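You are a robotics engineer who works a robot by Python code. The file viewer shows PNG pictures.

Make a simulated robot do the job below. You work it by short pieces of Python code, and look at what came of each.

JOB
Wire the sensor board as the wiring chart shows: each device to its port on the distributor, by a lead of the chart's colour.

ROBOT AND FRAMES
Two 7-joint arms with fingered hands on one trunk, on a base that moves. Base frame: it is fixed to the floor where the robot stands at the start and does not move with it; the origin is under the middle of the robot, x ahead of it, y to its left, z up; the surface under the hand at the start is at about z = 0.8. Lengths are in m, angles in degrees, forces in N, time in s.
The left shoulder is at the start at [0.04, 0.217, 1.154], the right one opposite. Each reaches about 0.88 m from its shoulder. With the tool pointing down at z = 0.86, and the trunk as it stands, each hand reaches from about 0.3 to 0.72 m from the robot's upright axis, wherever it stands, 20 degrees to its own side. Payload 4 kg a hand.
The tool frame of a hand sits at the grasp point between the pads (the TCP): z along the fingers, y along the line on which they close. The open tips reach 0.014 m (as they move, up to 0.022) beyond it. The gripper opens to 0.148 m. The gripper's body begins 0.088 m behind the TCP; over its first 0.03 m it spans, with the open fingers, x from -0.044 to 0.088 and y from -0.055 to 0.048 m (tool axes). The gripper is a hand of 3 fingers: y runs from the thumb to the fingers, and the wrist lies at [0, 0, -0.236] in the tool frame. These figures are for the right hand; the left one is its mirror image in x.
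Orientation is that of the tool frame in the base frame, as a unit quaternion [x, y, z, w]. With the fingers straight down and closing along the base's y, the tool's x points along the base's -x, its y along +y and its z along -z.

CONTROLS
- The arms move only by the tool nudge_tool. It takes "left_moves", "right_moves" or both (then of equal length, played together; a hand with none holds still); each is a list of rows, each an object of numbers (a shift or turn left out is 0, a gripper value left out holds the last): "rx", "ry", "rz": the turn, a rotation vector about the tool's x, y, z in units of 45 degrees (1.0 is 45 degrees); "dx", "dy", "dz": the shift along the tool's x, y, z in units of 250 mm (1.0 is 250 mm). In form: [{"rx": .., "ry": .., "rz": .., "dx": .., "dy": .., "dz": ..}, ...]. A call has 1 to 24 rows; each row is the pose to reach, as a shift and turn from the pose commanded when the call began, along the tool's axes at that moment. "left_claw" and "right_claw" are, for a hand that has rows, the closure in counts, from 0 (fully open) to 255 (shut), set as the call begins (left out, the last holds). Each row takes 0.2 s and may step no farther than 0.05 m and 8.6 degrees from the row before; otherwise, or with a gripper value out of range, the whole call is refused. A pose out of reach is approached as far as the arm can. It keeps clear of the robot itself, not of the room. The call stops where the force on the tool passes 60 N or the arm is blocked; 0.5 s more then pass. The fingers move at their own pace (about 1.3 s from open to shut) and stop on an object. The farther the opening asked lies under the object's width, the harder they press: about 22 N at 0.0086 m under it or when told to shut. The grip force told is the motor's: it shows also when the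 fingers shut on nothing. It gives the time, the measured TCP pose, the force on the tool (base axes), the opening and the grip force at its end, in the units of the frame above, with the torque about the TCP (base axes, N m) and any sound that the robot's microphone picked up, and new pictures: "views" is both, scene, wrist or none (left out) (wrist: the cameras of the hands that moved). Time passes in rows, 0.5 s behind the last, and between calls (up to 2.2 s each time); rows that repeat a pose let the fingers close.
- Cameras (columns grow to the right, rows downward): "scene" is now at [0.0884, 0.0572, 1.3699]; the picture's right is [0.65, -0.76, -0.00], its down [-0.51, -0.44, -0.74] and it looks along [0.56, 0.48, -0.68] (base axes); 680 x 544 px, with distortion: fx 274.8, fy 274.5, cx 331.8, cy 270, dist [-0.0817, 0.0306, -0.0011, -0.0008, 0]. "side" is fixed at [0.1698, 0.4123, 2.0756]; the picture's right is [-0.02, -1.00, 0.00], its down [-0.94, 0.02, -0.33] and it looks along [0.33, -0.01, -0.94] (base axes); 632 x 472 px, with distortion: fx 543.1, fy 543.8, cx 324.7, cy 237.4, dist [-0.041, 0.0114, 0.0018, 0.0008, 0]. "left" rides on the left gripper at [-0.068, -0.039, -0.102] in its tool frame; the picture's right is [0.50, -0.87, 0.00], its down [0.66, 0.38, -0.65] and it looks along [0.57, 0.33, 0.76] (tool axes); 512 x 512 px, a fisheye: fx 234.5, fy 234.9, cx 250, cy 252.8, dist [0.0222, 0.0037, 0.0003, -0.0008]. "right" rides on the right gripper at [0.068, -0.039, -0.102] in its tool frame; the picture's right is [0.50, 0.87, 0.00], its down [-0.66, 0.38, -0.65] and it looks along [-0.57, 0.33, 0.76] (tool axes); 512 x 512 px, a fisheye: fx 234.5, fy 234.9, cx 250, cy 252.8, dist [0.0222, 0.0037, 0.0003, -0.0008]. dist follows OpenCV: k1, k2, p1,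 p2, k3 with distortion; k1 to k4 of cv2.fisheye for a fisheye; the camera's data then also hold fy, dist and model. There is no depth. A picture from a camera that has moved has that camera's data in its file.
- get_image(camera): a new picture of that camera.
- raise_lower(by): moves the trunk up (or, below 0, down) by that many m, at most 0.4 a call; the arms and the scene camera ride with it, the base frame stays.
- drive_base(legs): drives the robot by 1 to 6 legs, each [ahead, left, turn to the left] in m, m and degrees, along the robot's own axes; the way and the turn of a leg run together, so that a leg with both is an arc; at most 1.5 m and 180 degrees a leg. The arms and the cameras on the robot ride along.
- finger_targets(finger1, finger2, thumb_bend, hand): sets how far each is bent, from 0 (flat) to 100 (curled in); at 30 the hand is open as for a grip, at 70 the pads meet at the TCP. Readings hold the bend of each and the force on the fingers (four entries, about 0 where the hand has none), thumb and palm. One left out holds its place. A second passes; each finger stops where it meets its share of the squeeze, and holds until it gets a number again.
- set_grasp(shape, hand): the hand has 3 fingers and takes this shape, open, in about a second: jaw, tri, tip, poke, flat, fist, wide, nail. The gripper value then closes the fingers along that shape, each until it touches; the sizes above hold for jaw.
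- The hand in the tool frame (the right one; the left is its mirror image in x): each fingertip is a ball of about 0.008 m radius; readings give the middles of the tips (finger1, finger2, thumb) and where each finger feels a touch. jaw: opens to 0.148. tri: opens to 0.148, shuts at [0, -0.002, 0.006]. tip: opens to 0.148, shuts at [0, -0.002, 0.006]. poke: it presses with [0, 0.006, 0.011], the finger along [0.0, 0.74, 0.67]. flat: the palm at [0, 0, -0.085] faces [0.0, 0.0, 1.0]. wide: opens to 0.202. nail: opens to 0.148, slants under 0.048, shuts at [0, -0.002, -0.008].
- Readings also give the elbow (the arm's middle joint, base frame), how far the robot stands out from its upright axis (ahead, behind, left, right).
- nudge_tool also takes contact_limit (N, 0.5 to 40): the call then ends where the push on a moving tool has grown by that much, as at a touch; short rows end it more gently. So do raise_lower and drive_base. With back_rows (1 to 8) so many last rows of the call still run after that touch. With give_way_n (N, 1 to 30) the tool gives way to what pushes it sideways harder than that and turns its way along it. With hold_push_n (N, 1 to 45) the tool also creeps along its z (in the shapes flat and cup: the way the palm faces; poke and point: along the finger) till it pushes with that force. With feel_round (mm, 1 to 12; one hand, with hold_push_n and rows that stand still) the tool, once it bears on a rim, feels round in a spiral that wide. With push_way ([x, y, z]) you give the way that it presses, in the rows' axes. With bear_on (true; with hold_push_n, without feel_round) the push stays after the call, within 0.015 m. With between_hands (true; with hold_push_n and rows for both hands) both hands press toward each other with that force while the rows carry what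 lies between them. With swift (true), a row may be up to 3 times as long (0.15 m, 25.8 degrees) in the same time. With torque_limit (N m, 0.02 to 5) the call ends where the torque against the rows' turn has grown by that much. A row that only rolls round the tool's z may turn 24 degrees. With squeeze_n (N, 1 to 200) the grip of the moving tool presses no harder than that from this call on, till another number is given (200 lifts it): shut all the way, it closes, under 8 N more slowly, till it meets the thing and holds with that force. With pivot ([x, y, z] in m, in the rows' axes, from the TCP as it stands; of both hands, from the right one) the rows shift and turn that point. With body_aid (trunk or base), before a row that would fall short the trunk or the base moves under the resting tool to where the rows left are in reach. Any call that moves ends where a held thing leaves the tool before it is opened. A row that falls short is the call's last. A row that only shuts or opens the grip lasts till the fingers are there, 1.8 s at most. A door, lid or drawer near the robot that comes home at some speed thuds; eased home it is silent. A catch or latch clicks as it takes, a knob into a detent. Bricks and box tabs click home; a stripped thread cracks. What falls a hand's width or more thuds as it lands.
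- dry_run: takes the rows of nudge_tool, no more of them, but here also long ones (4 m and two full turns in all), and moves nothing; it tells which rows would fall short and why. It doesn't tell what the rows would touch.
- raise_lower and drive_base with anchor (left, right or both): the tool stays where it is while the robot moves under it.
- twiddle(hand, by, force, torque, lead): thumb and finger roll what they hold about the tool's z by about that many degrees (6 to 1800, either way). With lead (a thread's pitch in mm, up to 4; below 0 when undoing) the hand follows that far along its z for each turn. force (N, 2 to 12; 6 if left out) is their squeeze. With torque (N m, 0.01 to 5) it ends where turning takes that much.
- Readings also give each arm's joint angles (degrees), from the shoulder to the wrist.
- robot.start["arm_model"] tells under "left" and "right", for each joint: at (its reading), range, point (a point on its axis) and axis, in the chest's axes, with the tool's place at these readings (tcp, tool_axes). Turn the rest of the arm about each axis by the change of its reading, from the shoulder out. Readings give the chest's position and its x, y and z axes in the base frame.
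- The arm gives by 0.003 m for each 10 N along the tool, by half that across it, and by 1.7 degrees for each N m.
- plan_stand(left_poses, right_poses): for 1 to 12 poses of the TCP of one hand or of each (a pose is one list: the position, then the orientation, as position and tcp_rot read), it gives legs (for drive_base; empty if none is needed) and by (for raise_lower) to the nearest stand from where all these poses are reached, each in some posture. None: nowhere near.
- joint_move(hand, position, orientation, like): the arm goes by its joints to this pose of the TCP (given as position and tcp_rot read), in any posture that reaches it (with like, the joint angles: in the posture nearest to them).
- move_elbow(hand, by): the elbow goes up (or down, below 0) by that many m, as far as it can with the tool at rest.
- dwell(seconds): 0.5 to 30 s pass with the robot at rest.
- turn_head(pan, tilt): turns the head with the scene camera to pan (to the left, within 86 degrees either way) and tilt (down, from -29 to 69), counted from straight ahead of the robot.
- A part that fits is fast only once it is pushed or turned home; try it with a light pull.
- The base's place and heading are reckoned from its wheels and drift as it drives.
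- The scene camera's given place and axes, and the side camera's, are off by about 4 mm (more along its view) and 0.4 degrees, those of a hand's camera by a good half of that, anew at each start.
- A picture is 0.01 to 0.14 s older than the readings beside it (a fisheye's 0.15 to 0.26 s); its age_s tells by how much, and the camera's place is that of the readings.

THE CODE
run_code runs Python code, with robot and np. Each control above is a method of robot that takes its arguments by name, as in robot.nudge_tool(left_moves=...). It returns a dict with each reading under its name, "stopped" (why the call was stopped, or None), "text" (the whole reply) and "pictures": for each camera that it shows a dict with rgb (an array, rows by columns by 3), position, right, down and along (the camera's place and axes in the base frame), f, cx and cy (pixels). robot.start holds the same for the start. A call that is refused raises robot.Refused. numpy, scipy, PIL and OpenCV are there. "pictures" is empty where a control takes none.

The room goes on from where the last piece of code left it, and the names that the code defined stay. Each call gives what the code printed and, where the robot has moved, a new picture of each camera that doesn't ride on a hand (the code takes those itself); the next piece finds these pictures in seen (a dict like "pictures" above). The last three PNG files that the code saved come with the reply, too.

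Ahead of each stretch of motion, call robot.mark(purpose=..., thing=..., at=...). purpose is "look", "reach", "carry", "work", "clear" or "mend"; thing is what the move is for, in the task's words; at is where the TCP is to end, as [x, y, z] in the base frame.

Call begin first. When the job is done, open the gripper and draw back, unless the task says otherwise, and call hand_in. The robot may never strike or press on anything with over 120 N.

Request:
begin()

```text
The code runs in /workdir/runs/start0.
clock: 0.0
left_position: [0.0478, 0.5042, 1.2402]
left_tcp_rot: [-0.001, 1.0, -0.001, -0.001]
left_force: [1.0, 0.3, 0.3]
left_torque: [0.04, -0.01, 0.01]
left_width: 0.1479
left_grasp_force: 0.1
left_shape: jaw
left_bend: [30.0, 30.0, 30.0]
left_finger forces: [0.0, 0.0, 0.1, 0.0, 0.0, 0.0]
left_fingertips: [[-0.0705, 0.0407, 0.0055], [0.071, 0.0406, 0.0058], [0.0, -0.0821, 0.0058]]
left_joint angles: [136.2, 16.5, 43.0, 108.3, -2.3, 120.6, 81.2]
left_elbow: [0.2614, 0.3385, 1.418]
right_position: [0.3798, 0.043, 1.2171]
right_tcp_rot: [-0.001, 1.0, -0.001, -0.001]
right_force: [0.7, 0.0, -0.7]
right_torque: [-0.02, 0.02, 0.0]
right_width: 0.148
right_grasp_force: 0.1
right_shape: jaw
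right_bend: [30.0, 30.0, 30.0]
right_finger forces: [0.0, 0.0, 0.0, 0.0, 0.0, 0.1]
right_fingertips: [[0.0715, 0.0411, 0.0067], [-0.0716, 0.0414, 0.006], [0.0004, -0.0821, 0.0056]]
right_joint angles: [122.5, 5.1, -76.1, 84.7, -109.4, 136.8, 127.1]
right_elbow: [0.3455, -0.2203, 1.3593]
trunk travel left (down, up): [-0.325, 0.181]
robot x, y, heading: [0.0002, 0.0019, 0.0]
stands out: [0.463, 0.276, 0.561, 0.283]
chest position: [0.0042, 0.0028, 1.153]
chest axes: [[1.0, 0.0, -0.0034], [0.0, 1.0, -0.0016], [0.0034, 0.0016, 1.0]]
head pan, tilt: [40.8, 42.4]
at 0 s; pictures: scene, side
```

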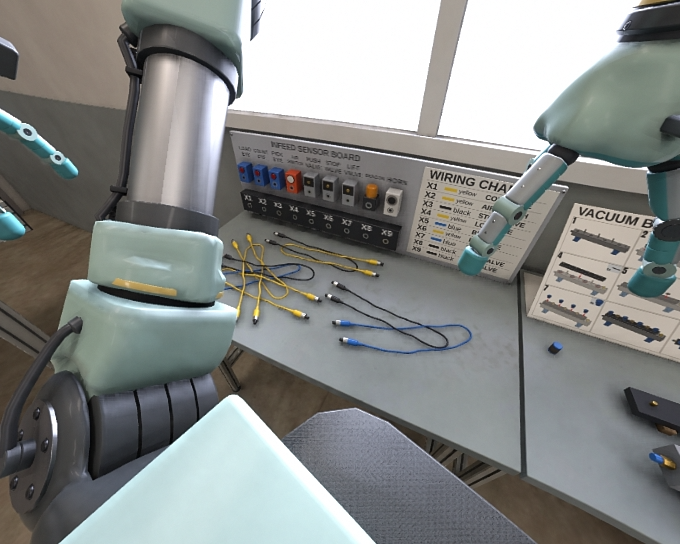

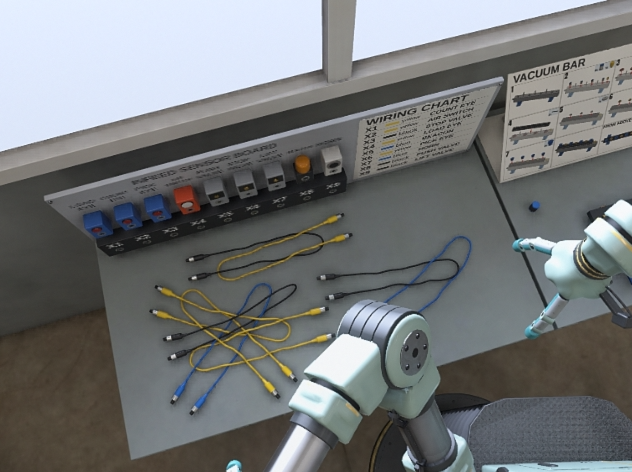

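```python
import numpy as np, cv2
from PIL import Image
print(robot.start.keys())
print(robot.start['arm_model'])
P=robot.start['pictures']
for k,v in P.items():
    print(k,{a:(b if a!='rgb' else b.shape) for a,b in v.items()})
def up(img,box,s,name):
    x0,y0,x1,y1=box
    c=img[y0:y1,x0:x1]
    c=cv2.resize(c,None,fx=s,fy=s,interpolation=cv2.INTER_CUBIC)
    Image.fromarray(c).save(name)
up(P['scene']['rgb'],(220,120,580,300),4,'a.png')
up(P['side']['rgb'],(30,70,510,270),3,'b.png')
up(P['side']['rgb'],(130,190,490,430),4,'c.png')
```

```text
dict_keys(['stopped', 'text', 'clock', 'left_position', 'left_tcp_rot', 'left_force', 'left_torque', 'left_width', 'left_grasp_force', 'left_shape', 'left_bend', 'left_finger forces', 'left_fingertips', 'left_joint angles', 'left_elbow', 'right_position', 'right_tcp_rot', 'right_force', 'right_torque', 'right_width', 'right_grasp_force', 'right_shape', 'right_bend', 'right_finger forces', 'right_fingertips', 'right_joint angles', 'right_elbow', 'trunk travel left (down, up)', 'robot x, y, heading', 'stands out', 'chest position', 'chest axes', 'head pan, tilt', 'pictures', 'arm_model'])
{'left': {'at': [136.22, 16.52, 43.02, 108.3, -2.28, 120.6, 81.19], 'range': [[-66.0, 170.0], [-23.0, 147.0], [-147.0, 147.0], [2.0, 144.0], [-164.0, 164.0], [-164.0, 164.0], [-172.0, 172.0]], 'point': [[0.0361, 0.1446, 0.0012], [0.0361, 0.2147, 0.0013], [0.1085, 0.2458, 0.0774], [0.2576, 0.3378, 0.266], [0.1958, 0.3993, 0.3007], [0.0376, 0.4997, 0.3248], [0.0379, 0.4998, 0.2698]], 'axis': [[0.0, -1.0, -0.0016], [-0.7243, -0.0011, 0.6895], [-0.661, -0.2833, -0.6949], [-0.3508, -0.7019, 0.6199], [0.8374, -0.5315, -0.128], [0.1298, -0.8568, 0.499], [-0.0056, -0.0022, 1.0]], 'slides': [False, False, False, False, False, False, False], 'tcp': [0.0389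, 0.5002, 0.0892], 'tool_axes': [[-1.0, 0.0, -0.0056], [0.0, 1.0, 0.0022], [0.0056, 0.0022, -1.0]]}, 'right': {'at': [122.48, 5.1, -76.06, 84.74, -109.43, 136.75, 127.12], 'range': [[-66.0, 170.0], [-23.0, 147.0], [-147.0, 147.0], [2.0, 144.0], [-164.0, 164.0], [-164.0, 164.0], [-172.0, 172.0]], 'point': [[0.0361, -0.1482, 0.0007], [0.0361, -0.2184, 0.0006], [0.128, -0.2282, 0.0595], [0.3406, -0.2222, 0.2045], [0.3676, -0.1427, 0.2465], [0.3714, 0.0375, 0.303], [0.3716, 0.0377, 0.248]], 'axis': [[0.0, -1.0, -0.0016], [0.5398, 0.0013, -0.8418], [0.8385, -0.0898, 0.5375], [-0.5419, -0.2413, 0.805], [0.0197, 0.954, 0.2992], [-0.5201, 0.6921, -0.5005], [0.005, 0.0033, -1.0]], 'slides': [False, False, False, False, False, False, False], 'tcp': [0.3726, 0.0383, 0.0673], 'tool_axes': [[-1.0, -0.0001, -0.005], [-0.0001, 1.0, 0.0033], [0.005, 0.0033, -1.0]]}}
scene {'position': array([0.0884, 0.0572, 1.3699]), 'right': array([ 0.6535, -0.757 , -0.001 ]), 'down': array([-0.5128, -0.4418, -0.7361]), 'along': array([ 0.5567,  0.4815, -0.6769]), 'f': 274.8, 'cx': 331.8, 'cy': 270.0, 'fy': 274.5, 'dist': array([-0.0817,  0.0306, -0.0011, -0.0008,  0.    ]), 'model': 'radial', 'age_s': 0.037, 'rgb': (544, 680, 3)}
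right {'position': array([0.3127, 0.0032, 1.3197]), 'right': array([-5.001e-01,  8.660e-01, -3.000e-04]), 'down': array([0.6554, 0.3787, 0.6534]), 'along': array([ 0.5659,  0.3266, -0.7571]), 'f': 234.5, 'cx': 250.0, 'cy': 252.8, 'fy': 234.9, 'dist': array([ 0.0222,  0.0037,  0.0003, -0.0008]), 'model': 'fisheye', 'age_s': 0.246, 'rgb': (512, 512, 3)}
left {'position': array([0.1157, 0.4657, 1.3423]), 'right': array([-0.4989, -0.8667,  0.0013]), 'down': array([-0.655 ,  0.378 ,  0.6543]), 'along': array([-0.5675,  0.3256, -0.7562]), 'f': 234.5, 'cx': 250.0, 'cy': 252.8, 'fy': 234.9, 'dist': array([ 0.0222,  0.0037,  0.0003, -0.0008]), 'model': 'fisheye', 'age_s': 0.232, 'rgb': (512, 512, 3)}
side {'position': array([0.1698, 0.4123, 2.0756]), 'right': array([-0.0174, -0.9998,  0.    ]), 'down': array([-0.9425,  0.0164, -0.3339]), 'along': array([ 0.3338, -0.0058, -0.9426]), 'f': 543.1, 'cx': 324.7, 'cy': 237.4, 'fy': 543.8, 'dist': array([-0.041 ,  0.0114,  0.0018,  0.0008,  0.    ]), 'model': 'radial', 'age_s': 0.079, 'rgb': (472, 632, 3)}
at 0 s; pictures: a.png, b.png, c.png
```

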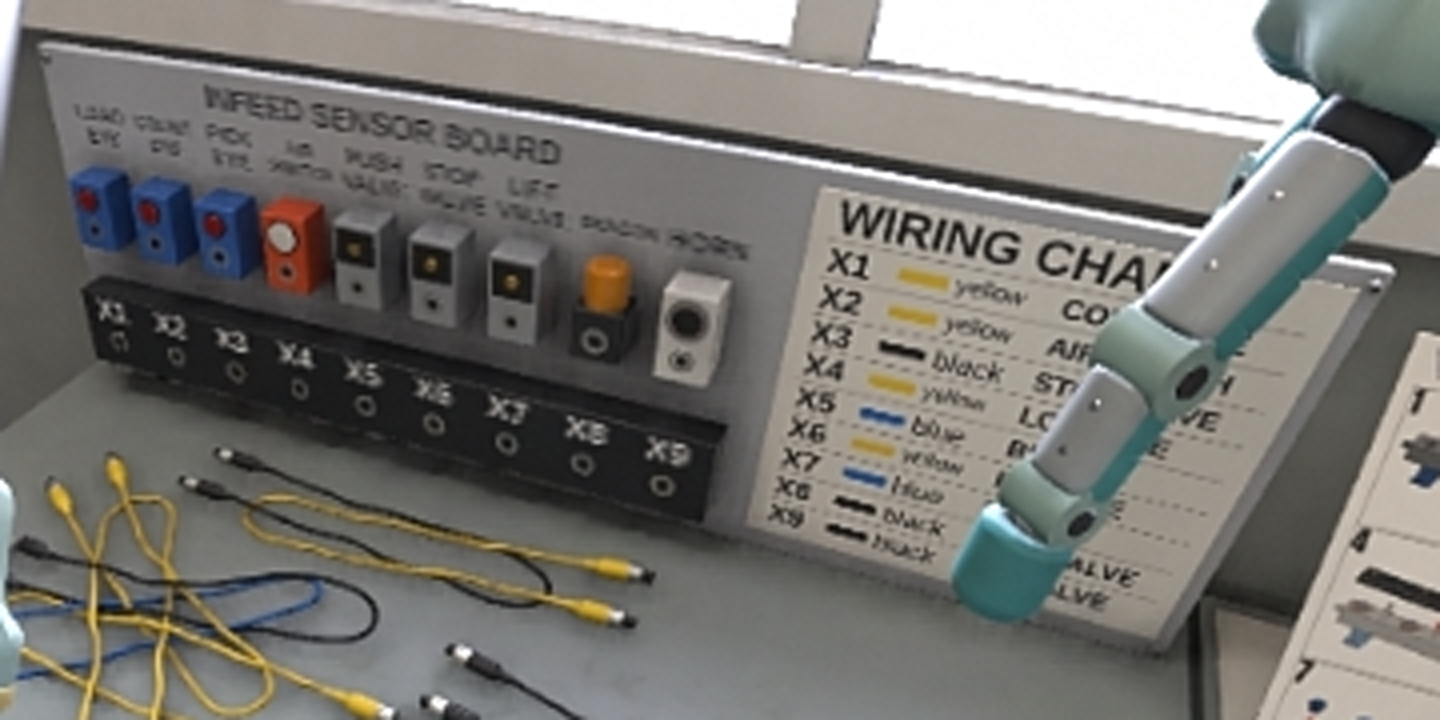

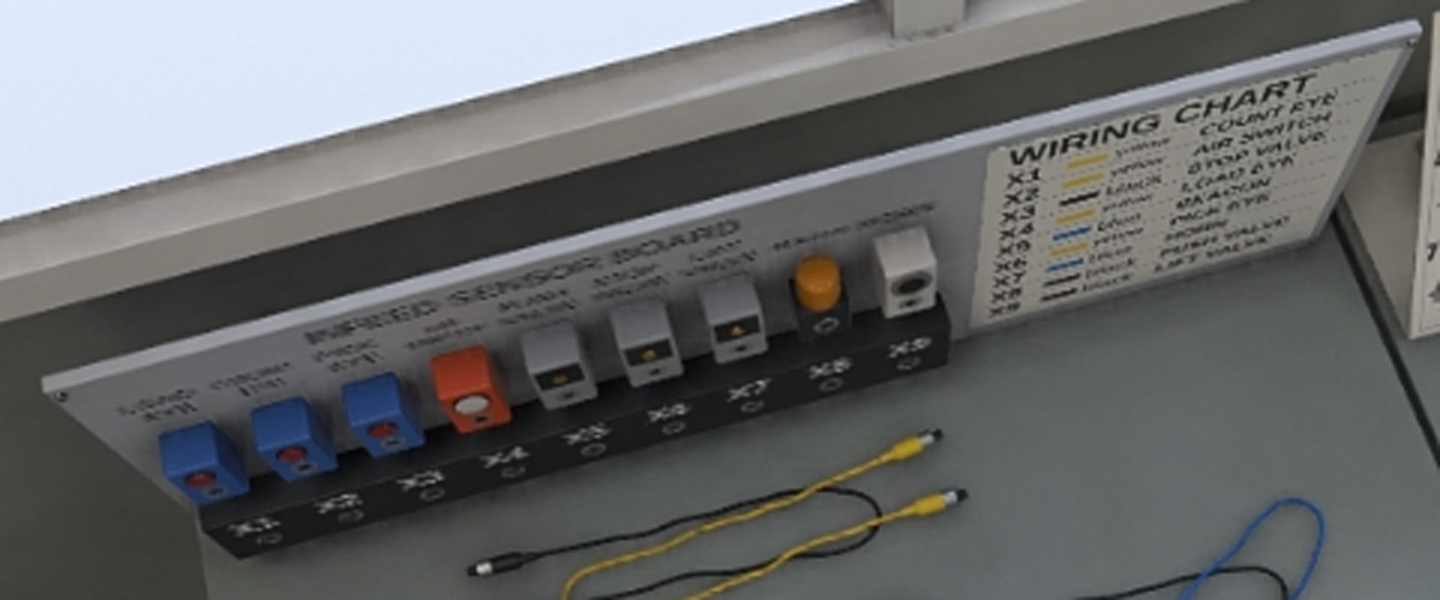

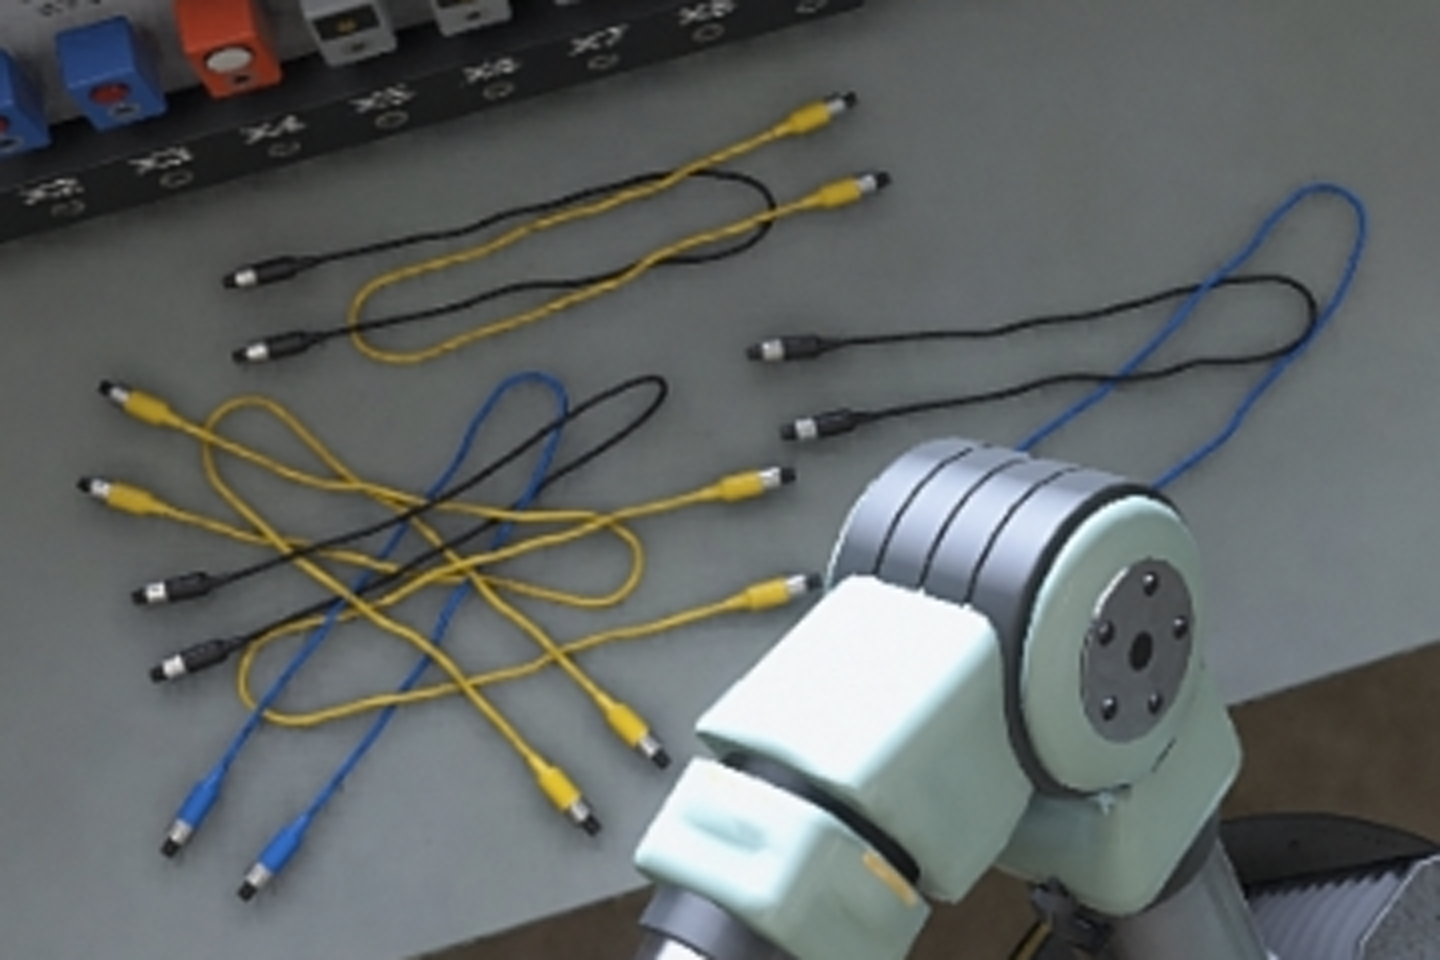

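```python
src = r'''
import numpy as np, cv2
from PIL import Image
from scipy.spatial.transform import Rotation as Rot, Slerp
def camR(c): 
    R=np.array([c['right'],c['down'],c['along']],float)
    u,s,vt=np.linalg.svd(R); return u@vt
def Kof(c): return np.array([[c['f'],0,c['cx']],[0,c.get('fy',c['f']),c['cy']],[0,0,1.]])
def proj(c,X):
    X=np.atleast_2d(np.array(X,float))
    Y=(X-np.array(c['position']))@camR(c).T
    if c['model']=='fisheye':
        r=np.hypot(Y[:,0],Y[:,1])+1e-12; th=np.arctan2(r,Y[:,2]); k=c['dist']
        td=th*(1+k[0]*th**2+k[1]*th**4+k[2]*th**6+k[3]*th**8)
        return np.c_[c['f']*td*Y[:,0]/r+c['cx'],c['fy']*td*Y[:,1]/r+c['cy']]
    p,_=cv2.projectPoints(Y.reshape(-1,1,3),np.zeros(3),np.zeros(3),Kof(c),np.array(c['dist'],float))
    return p.reshape(-1,2)
def ray(c,uv):
    uv=np.atleast_2d(np.array(uv,float))
    if c['model']=='fisheye':
        x=(uv[:,0]-c['cx'])/c['f']; y=(uv[:,1]-c['cy'])/c['fy']; td=np.hypot(x,y)+1e-12; k=c['dist']; th=td.copy()
        for i in range(20):
            th=td/(1+k[0]*th**2+k[1]*th**4+k[2]*th**6+k[3]*th**8)
        d=np.c_[np.sin(th)*x/td,np.sin(th)*y/td,np.cos(th)]
    else:
        p=cv2.undistortPointsIter(uv.reshape(-1,1,2),Kof(c),np.array(c['dist'],float),None,None,(3,50,1e-9)).reshape(-1,2)
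        d=np.c_[p,np.ones(len(p))]; d/=np.linalg.norm(d,axis=1)[:,None]
    return d@camR(c)
def onplane(c,uv,p0,n=(0,0,1)):
    if np.isscalar(p0): p0=(0,0,p0)
    d=ray(c,uv); n=np.array(n,float); o=np.array(c['position'])
    t=((np.array(p0)-o)@n)/(d@n)
    return o+d*t[:,None]
def tri(obs):
    A=np.zeros((3,3)); b=np.zeros(3); L=[]
    for c,uv in obs:
        d=ray(c,uv)[0]; M=np.eye(3)-np.outer(d,d); A+=M; b+=M@np.array(c['position']); L.append((M,np.array(c['position'])))
    X=np.linalg.solve(A,b)
    return X,[float(np.linalg.norm(M@(X-o))) for M,o in L]
def up(img,box,s,name=None,grid=0,gain=1.0,gamma=1.0):
    x0,y0,x1,y1=[int(v) for v in box]
    x0=max(x0,0);y0=max(y0,0)
    c=np.asarray(img[y0:y1,x0:x1],np.float32)
    c=cv2.resize(c,None,fx=s,fy=s,interpolation=cv2.INTER_CUBIC)
    c=(np.clip(c*gain/255,0,1)**gamma*255).astype(np.uint8).copy()
    if grid:
        for x in range((x0//grid+1)*grid,x1,grid):
            X=int((x-x0+.5)*s); cv2.line(c,(X,0),(X,8),(255,0,0),1); cv2.putText(c,str(x),(X-12,20),0,.4,(255,0,0),1)
            for y in range((y0//grid+1)*grid,y1,grid):
                Y=int((y-y0+.5)*s); cv2.circle(c,(X,Y),1,(255,0,255),-1)
        for y in range((y0//grid+1)*grid,y1,grid):
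            Y=int((y-y0+.5)*s); cv2.line(c,(0,Y),(8,Y),(255,0,0),1); cv2.putText(c,str(y),(10,Y+4),0,.4,(255,0,0),1)
    if name: Image.fromarray(c).save(name)
    return c
def warp(c,o,ex,ey,w,h,res,img=None):
    # picture of the plane o+ex*u+ey*v, u in 0..w, v in 0..h
    W=int(w/res);H=int(h/res)
    u,v=np.meshgrid(np.arange(W)*res,np.arange(H)*res)
    X=np.array(o)+u.reshape(-1,1)*np.array(ex)+v.reshape(-1,1)*np.array(ey)
    Y=(X-np.array(c['position']))@camR(c).T
    if c['model']=='fisheye': p=proj(c,X)
    else:
        x=Y[:,0]/Y[:,2];y=Y[:,1]/Y[:,2];r2=x*x+y*y;k=c['dist']
        q=1+k[0]*r2+k[1]*r2**2+k[4]*r2**3
        p=np.c_[c['f']*(x*q+2*k[2]*x*y+k[3]*(r2+2*x*x))+c['cx'],c['fy']*(y*q+k[2]*(r2+2*y*y)+2*k[3]*x*y)+c['cy']]
        p[Y[:,2]<=0]=-10
    p=p.astype(np.float32)
    im=np.asarray(c['rgb'] if img is None else img,np.float32)
    return np.clip(cv2.remap(im,p[:,0].reshape(H,W),p[:,1].reshape(H,W),cv2.INTER_CUBIC),0,255).astype(np.uint8)
def save(a,n): Image.fromarray(np.clip(a,0,255).astype(np.uint8)).save(n)
'''
open('lib1.py','w').write(src); exec(src)
def shot(cam,n=1):
    ims=[]
    for i in range(n):
        r=robot.get_image(camera=cam); c=dict(r['pictures'][cam]); ims.append(c['rgb'].astype(np.float32))
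    c['rgb']=np.mean(ims,0); return c
r=robot.get_image(camera='right'); print(r['text']); print(r.keys())
S0={k:shot(k,4) for k in ['scene','side','left','right']}
print(robot.get_image(camera='right')['text'])
save(np.hstack([S0['left']['rgb'],S0['right']['rgb']]),'a.png')
up(S0['side']['rgb'],(340,70,520,190),8,'b.png')
up(S0['scene']['rgb'],(225,130,415,260),8,'c.png',grid=10)
```

```text
taken
dict_keys(['stopped', 'text', 'taken', 'pictures'])
taken
at 0 s; pictures: a.png, b.png, c.png
```

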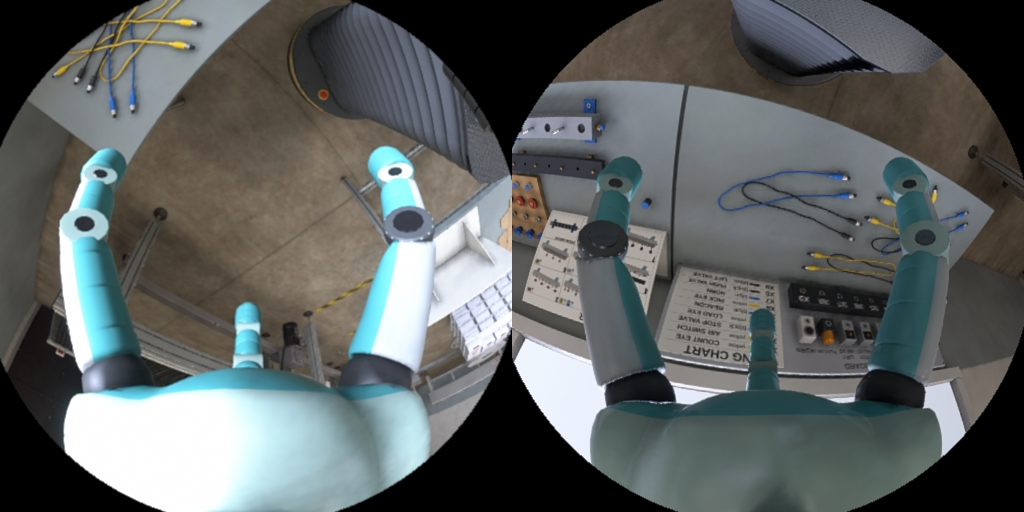

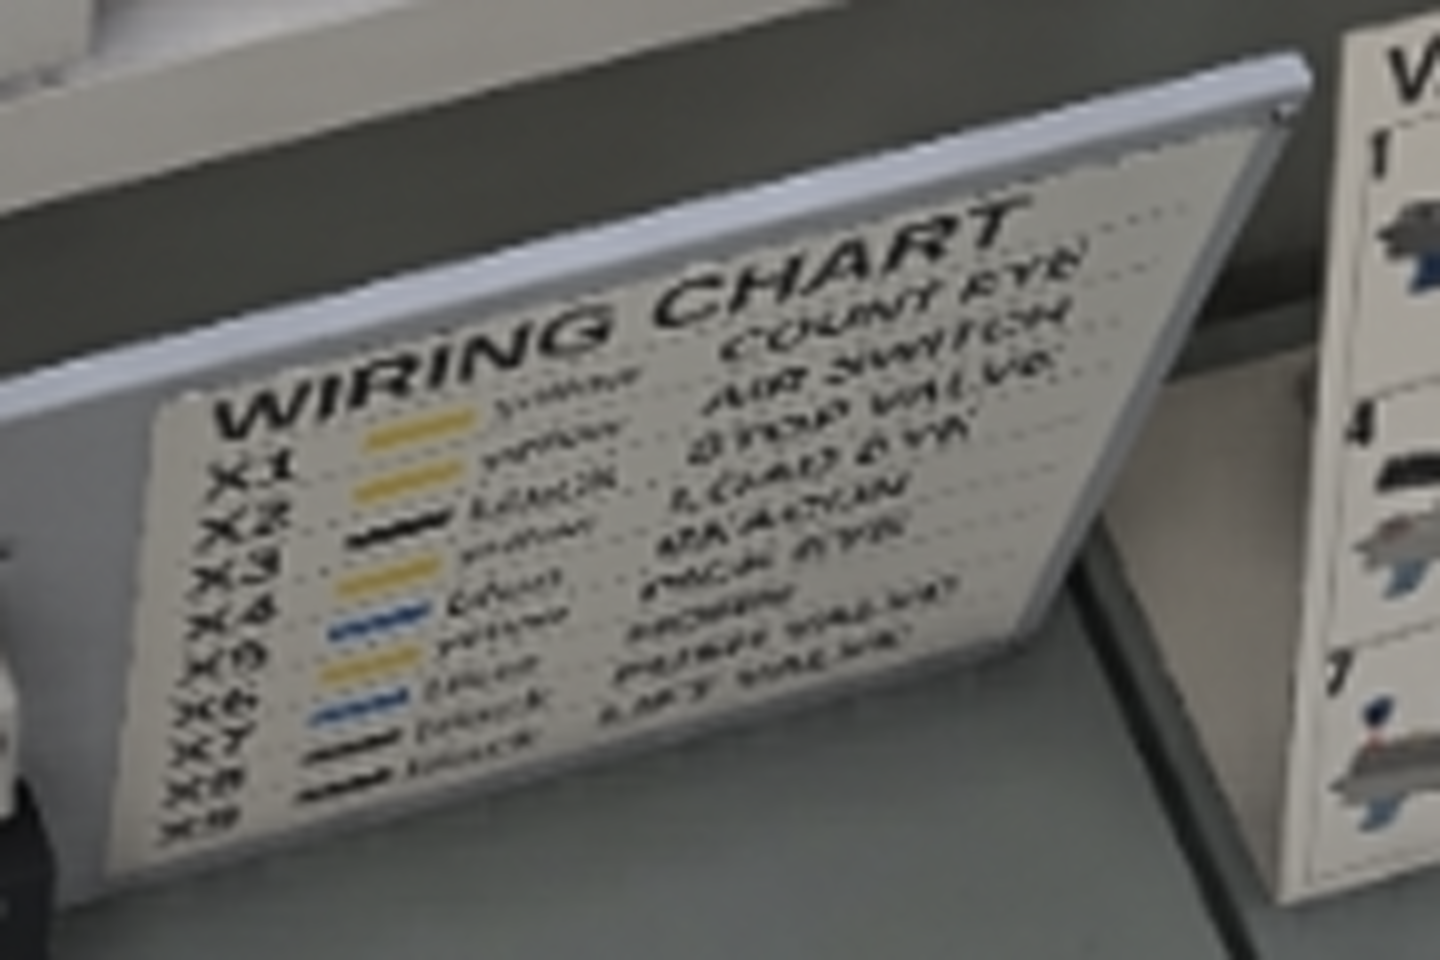

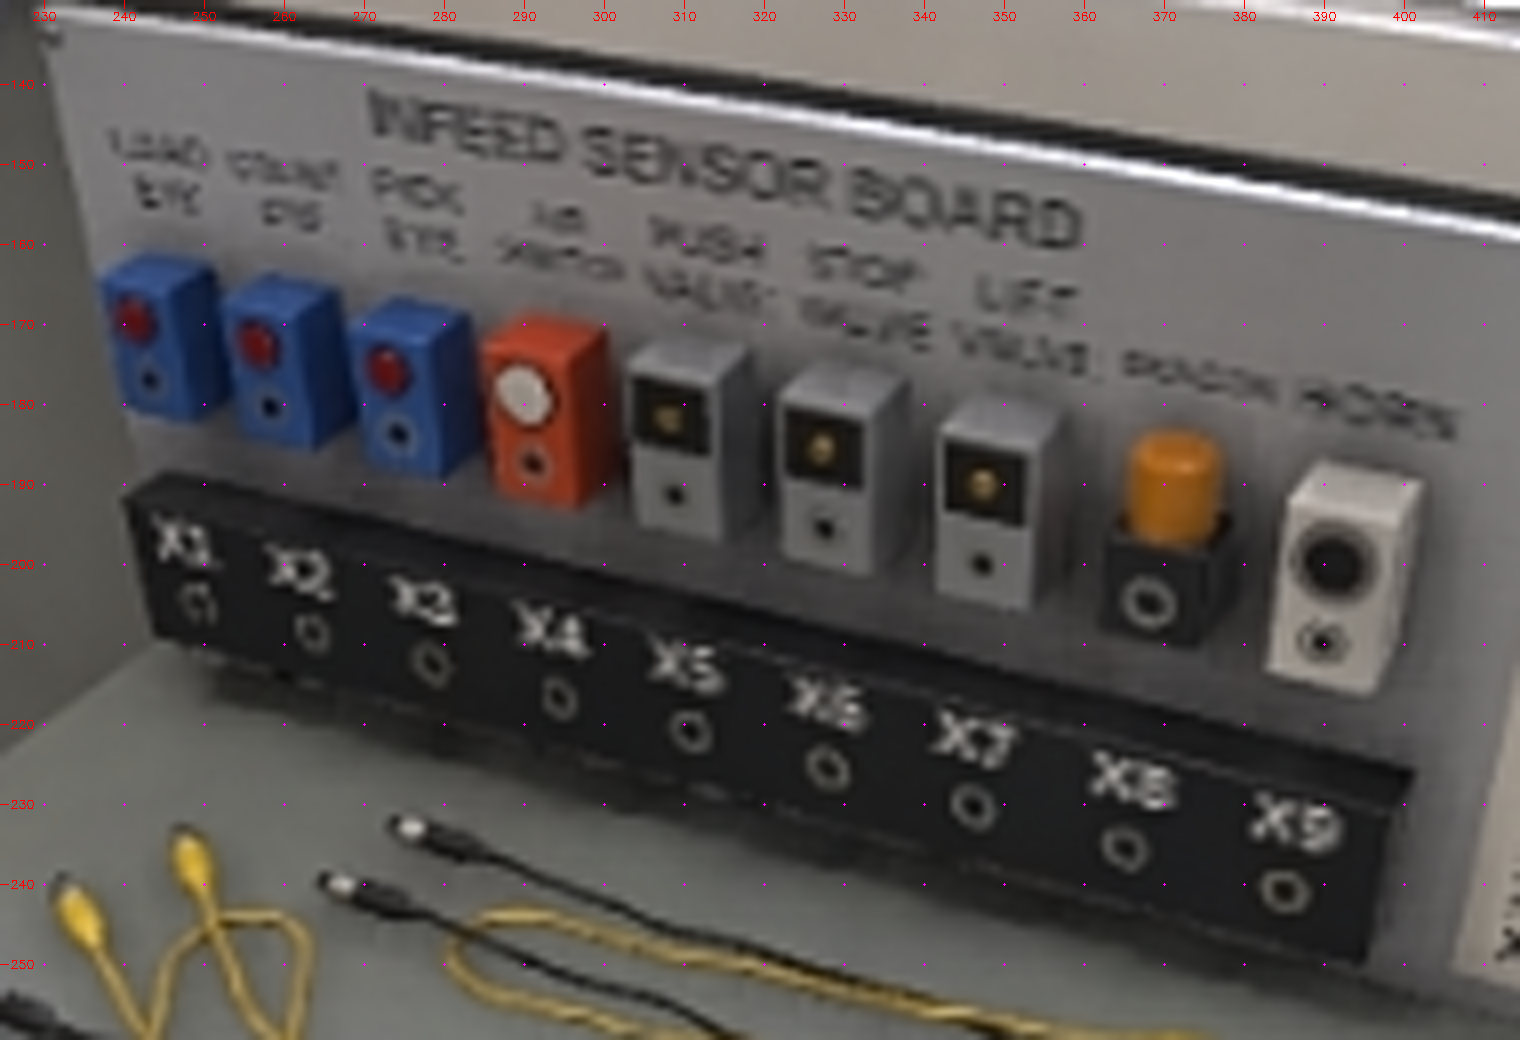

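```python
up(S0['side']['rgb'],(80,140,360,270),5.5,'a.png',grid=10,gamma=0.7)
up(S0['right']['rgb'],(140,140,480,400),4,'b.png',grid=20,gamma=0.8)
up(S0['scene']['rgb'],(215,220,485,365),5.5,'c.png',grid=10)
```

```text
at 0 s; pictures: a.png, b.png, c.png
```

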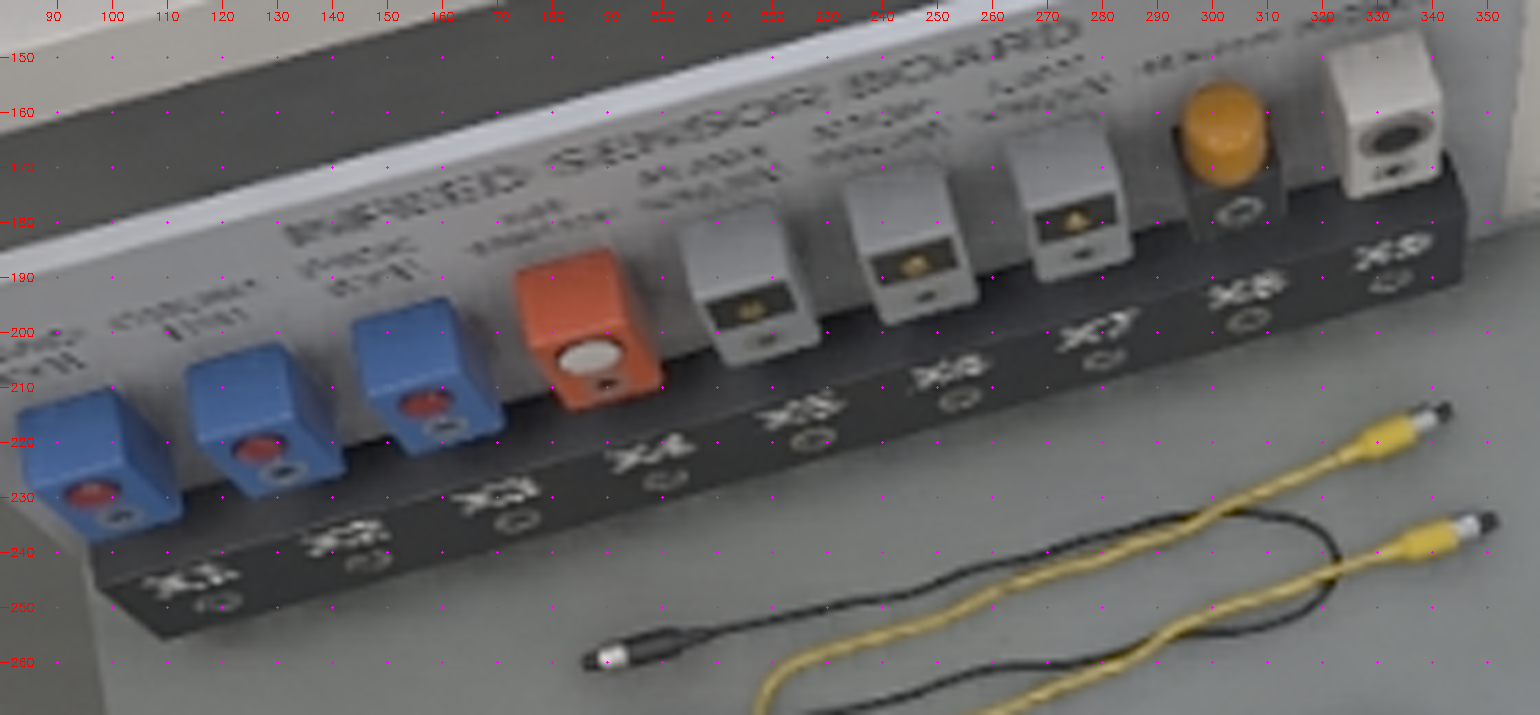

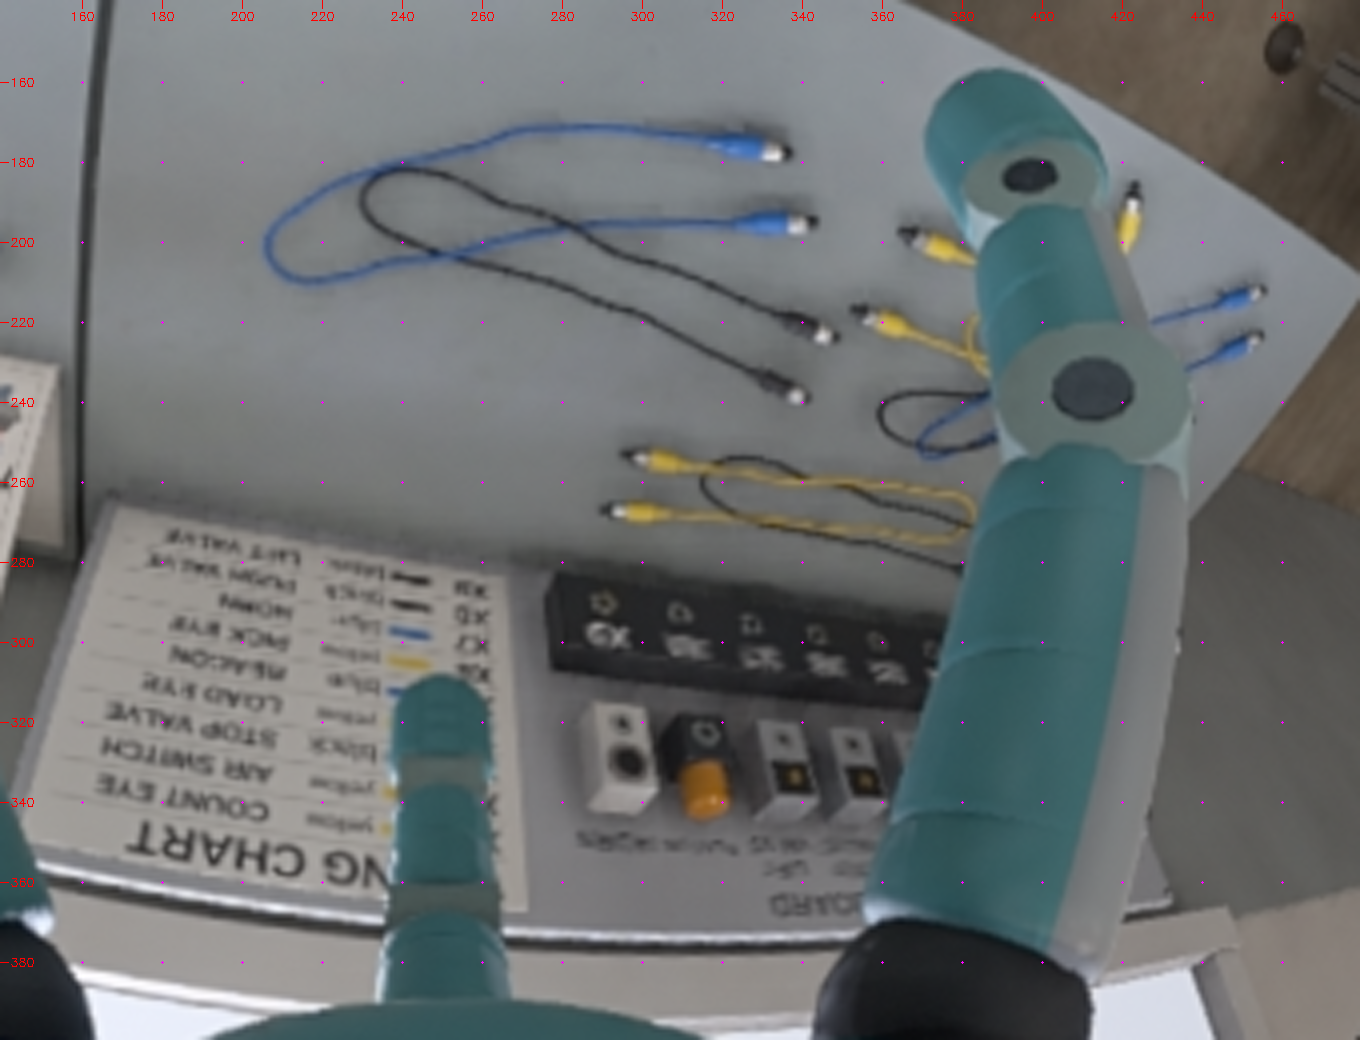

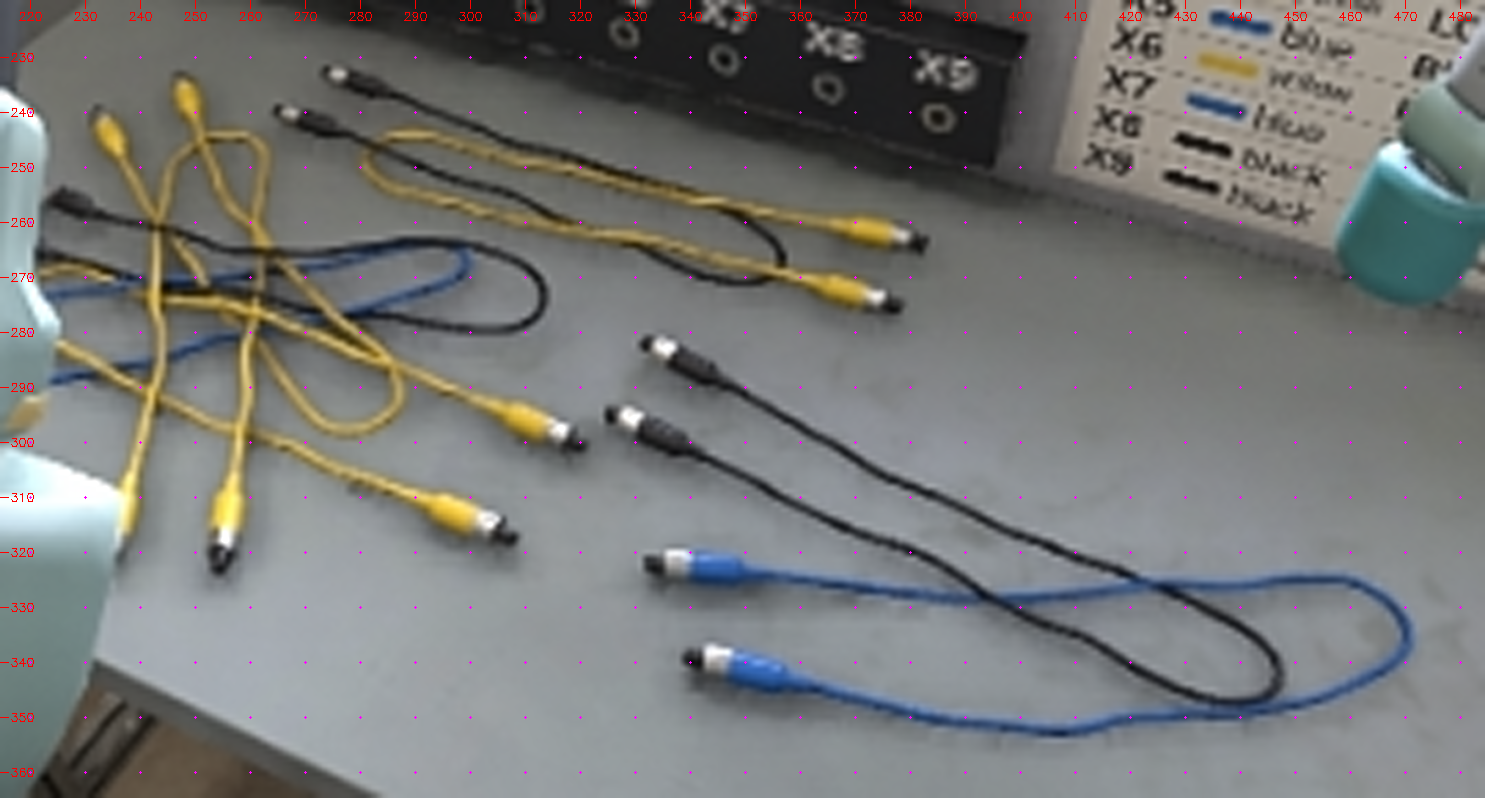

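```python
def P2(px,py,box,s): return (box[0]+px/s-.5, box[1]+py/s-.5)
sc=lambda x,y:P2(x,y,(225,130),8); sd=lambda x,y:P2(x,y,(80,140),5.5); rt=lambda x,y:P2(x,y,(140,140),4); sc2=lambda x,y:P2(x,y,(215,220),5.5)
Xsc=[(199,603),(312,632),(431,664),(559,697),(690,730),(828,767),(972,806),(1124,848),(1284,890)]
Xsd=[(219,601),(369,560),(517,520),(665,479),(812,439),(959,399),(1104,359),(1247,320),(1390,280)]
Dsc=[(150,380),(271,406),(399,433),(534,463),(676,495),(825,528),(983,564),(1149,602),(1322,642)]
Dsd=[(120,516),(284,471),(446,426),(607,384),(767,340),(926,296),(1082,254),(1240,212),(1393,171)]
Xrt={8:(603,603),7:(680,612),6:(751,623),5:(817,635),4:(877,642)}
Drt={8:(622,722),7:(706,733),6:(782,739),5:(852,744)}
np.set_printoptions(precision=4,suppress=True,linewidth=160)
X0=[];D0=[]
for A,B,C,L in [(Xsc,Xsd,Xrt,X0),(Dsc,Dsd,Drt,D0)]:
  for i in range(9):
    o=[(S0['scene'],sc(*A[i])),(S0['side'],sd(*B[i]))]
    X,e=tri(o); L.append(X)
    s=''
    if i in C:
        X2,e2=tri(o+[(S0['right'],rt(*C[i]))]); s=str(X2)+str(np.round(e2,4))
    print(i+1,X,np.round(e,4),s)
X0=np.array(X0);D0=np.array(D0)
print(np.diff(X0,axis=0), np.linalg.norm(np.diff(X0,axis=0),axis=1))
print('plugs')
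for a,b,c in [((920,243),(1443,412),(606,510)),((895,304),(1490,521),(628,455)),((325,72),(590,661),None)]:
    o=[(S0['scene'],sc2(*a)),(S0['side'],sd(*b))]
    print(tri(o))
    if c: print(tri(o+[(S0['right'],rt(*c))]))
print(tri([(S0['scene'],sc2(652,565)),(S0['right'],rt(812,222))]))
print(tri([(S0['scene'],sc2(690,657)),(S0['right'],rt(787,153))]))
```

```text
1 [0.5814 0.8934 0.8578] [0.0001 0.0001] 
2 [0.5985 0.8296 0.8583] [0.0002 0.0002] 
3 [0.6159 0.7666 0.8576] [0.0002 0.0002] 
4 [0.6343 0.703  0.8569] [0.0001 0.0001] 
5 [0.6514 0.6392 0.858 ] [0. 0.] [0.6534 0.6395 0.8573][0.0013 0.0017 0.0028]
6 [0.6688 0.5754 0.858 ] [0.0003 0.0003] [0.6705 0.5753 0.8584][0.0018 0.0015 0.0032]
7 [0.6866 0.512  0.8575] [0.0007 0.0007] [0.6882 0.512  0.8569][0.0017 0.0008 0.0021]
8 [0.7049 0.4486 0.8561] [0.0006 0.0006] [0.706  0.4485 0.8563][0.0015 0.0007 0.0019]
9 [0.7234 0.3846 0.856 ] [0.0006 0.0006] [0.724  0.3844 0.8577][0.0021 0.0009 0.0028]
1 [0.5808 0.8935 0.9681] [0.0004 0.0004] 
2 [0.5983 0.8296 0.9682] [0.0001 0.0001] 
3 [0.6161 0.7661 0.9683] [0. 0.] 
4 [0.6333 0.7024 0.9681] [0.0002 0.0002] 
5 [0.6513 0.639  0.9676] [0.0001 0.0001] 
6 [0.6691 0.5754 0.9676] [0.0005 0.0005] [0.6704 0.5754 0.9678][0.0016 0.001  0.0024]
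7 [0.6871 0.5122 0.967 ] [0.0002 0.0002] [0.6882 0.512  0.9678][0.0015 0.0012 0.0026]
8 [0.7045 0.4478 0.9672] [0.0005 0.0005] [0.7048 0.4476 0.9691][0.002  0.0008 0.0027]
9 [0.7223 0.3846 0.967 ] [0.0003 0.0003] [0.7228 0.3844 0.9679][0.0013 0.0007 0.0019]
[[ 0.0171 -0.0638  0.0006]
 [ 0.0174 -0.063  -0.0007]
 [ 0.0184 -0.0636 -0.0007]
 [ 0.017  -0.0638  0.0011]
 [ 0.0175 -0.0639 -0.0001]
 [ 0.0178 -0.0634 -0.0004]
 [ 0.0183 -0.0633 -0.0014]
 [ 0.0184 -0.064  -0.0001]] [0.0661 0.0654 0.0662 0.066  0.0662 0.0659 0.066  0.0666]
plugs
(array([0.6808, 0.3608, 0.8022]), [0.000983440034316301, 0.0009834400343165033])
(array([0.6801, 0.3609, 0.8059]), [0.0028369501124583156, 0.000686001392708712, 0.003040961415826852])
(array([0.6258, 0.3413, 0.806 ]), [0.0011724340380492495, 0.001172434038049299])
(array([0.6262, 0.3414, 0.8076]), [0.002285453236702388, 0.0008593226047443451, 0.0023863158365616025])
(array([0.5663, 0.7439, 0.807 ]), [0.0010945036137999002, 0.0010945036137997692])
(array([0.4142, 0.3358, 0.7951]), [0.0017766833653259627, 0.0017766833653261593])
(array([0.3875, 0.2906, 0.7937]), [0.0015230647123769942, 0.0015230647123769597])
at 0 s; pictures: none, as the robot has not moved
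```

```python
allp=np.vstack([X0,D0]); 
u=np.polyfit(np.r_[np.arange(9),np.arange(9)],allp[:,:2],1); print(u)
a=u[0]/np.linalg.norm(u[0]); ang=np.degrees(np.arctan2(a[0],-a[1])); print(ang,np.linalg.norm(u[0]))
N=np.array([np.cos(np.radians(ang)),np.sin(np.radians(ang)),0]); Lf=np.array([-N[1],N[0],0]); Z=np.array([0,0,1.])
O=np.r_[u[1]+4*u[0],0]; print(O)
# board frame: B x = N (into board), y = left ; origin under X5's mouth
def toB(p): p=np.atleast_2d(p)-O; return np.c_[p@N,p@Lf,p[:,2]]
def fromB(q): q=np.array(q,float); return O+q[...,0:1]*N+q[...,1:2]*Lf+q[...,2:3]*Z
def top(c,x1,y1,w,h,res,z=0.807,name=None,g=0.05,gamma=1):
    im=warp(c,fromB([x1,y1,z]),-Lf,-N,w,h,res).copy()
    im=((im/255.)**gamma*255).astype(np.uint8)
    for y in np.arange(np.ceil((y1-w)/g)*g,y1,g):
        X=int((y1-y)/res); cv2.putText(im,'%.2f'%y,(X-15,14),0,.42,(255,0,0),1)
        for x in np.arange(np.ceil((x1-h)/g)*g,x1,g):
            cv2.circle(im,(X,int((x1-x)/res)),1,(255,0,255),-1)
    for x in np.arange(np.ceil((x1-h)/g)*g,x1,g):
        cv2.putText(im,'%.2f'%x,(2,int((x1-x)/res)+4),0,.42,(255,0,0),1)
    if name: save(im,name)
    return im
top(S0['side'],0.1,0.4,1.15,0.7,0.00075,name='a.png')
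top(S0['side'],-0.1,0.3,0.55,0.4,0.00038,name='b.png',gamma=0.8)
top(S0['scene'],0.1,0.4,1.15,0.7,0.00075,name='c.png')
print(toB([0,0,0]))
```

```text
[[ 0.0177 -0.0636]
 [ 0.5807  0.8934]]
15.568194838929365 0.06600656805166573
[0.6516 0.6391 0.    ]
[[-0.7992 -0.4407  0.    ]]
at 0 s; pictures: a.png, b.png, c.png
```

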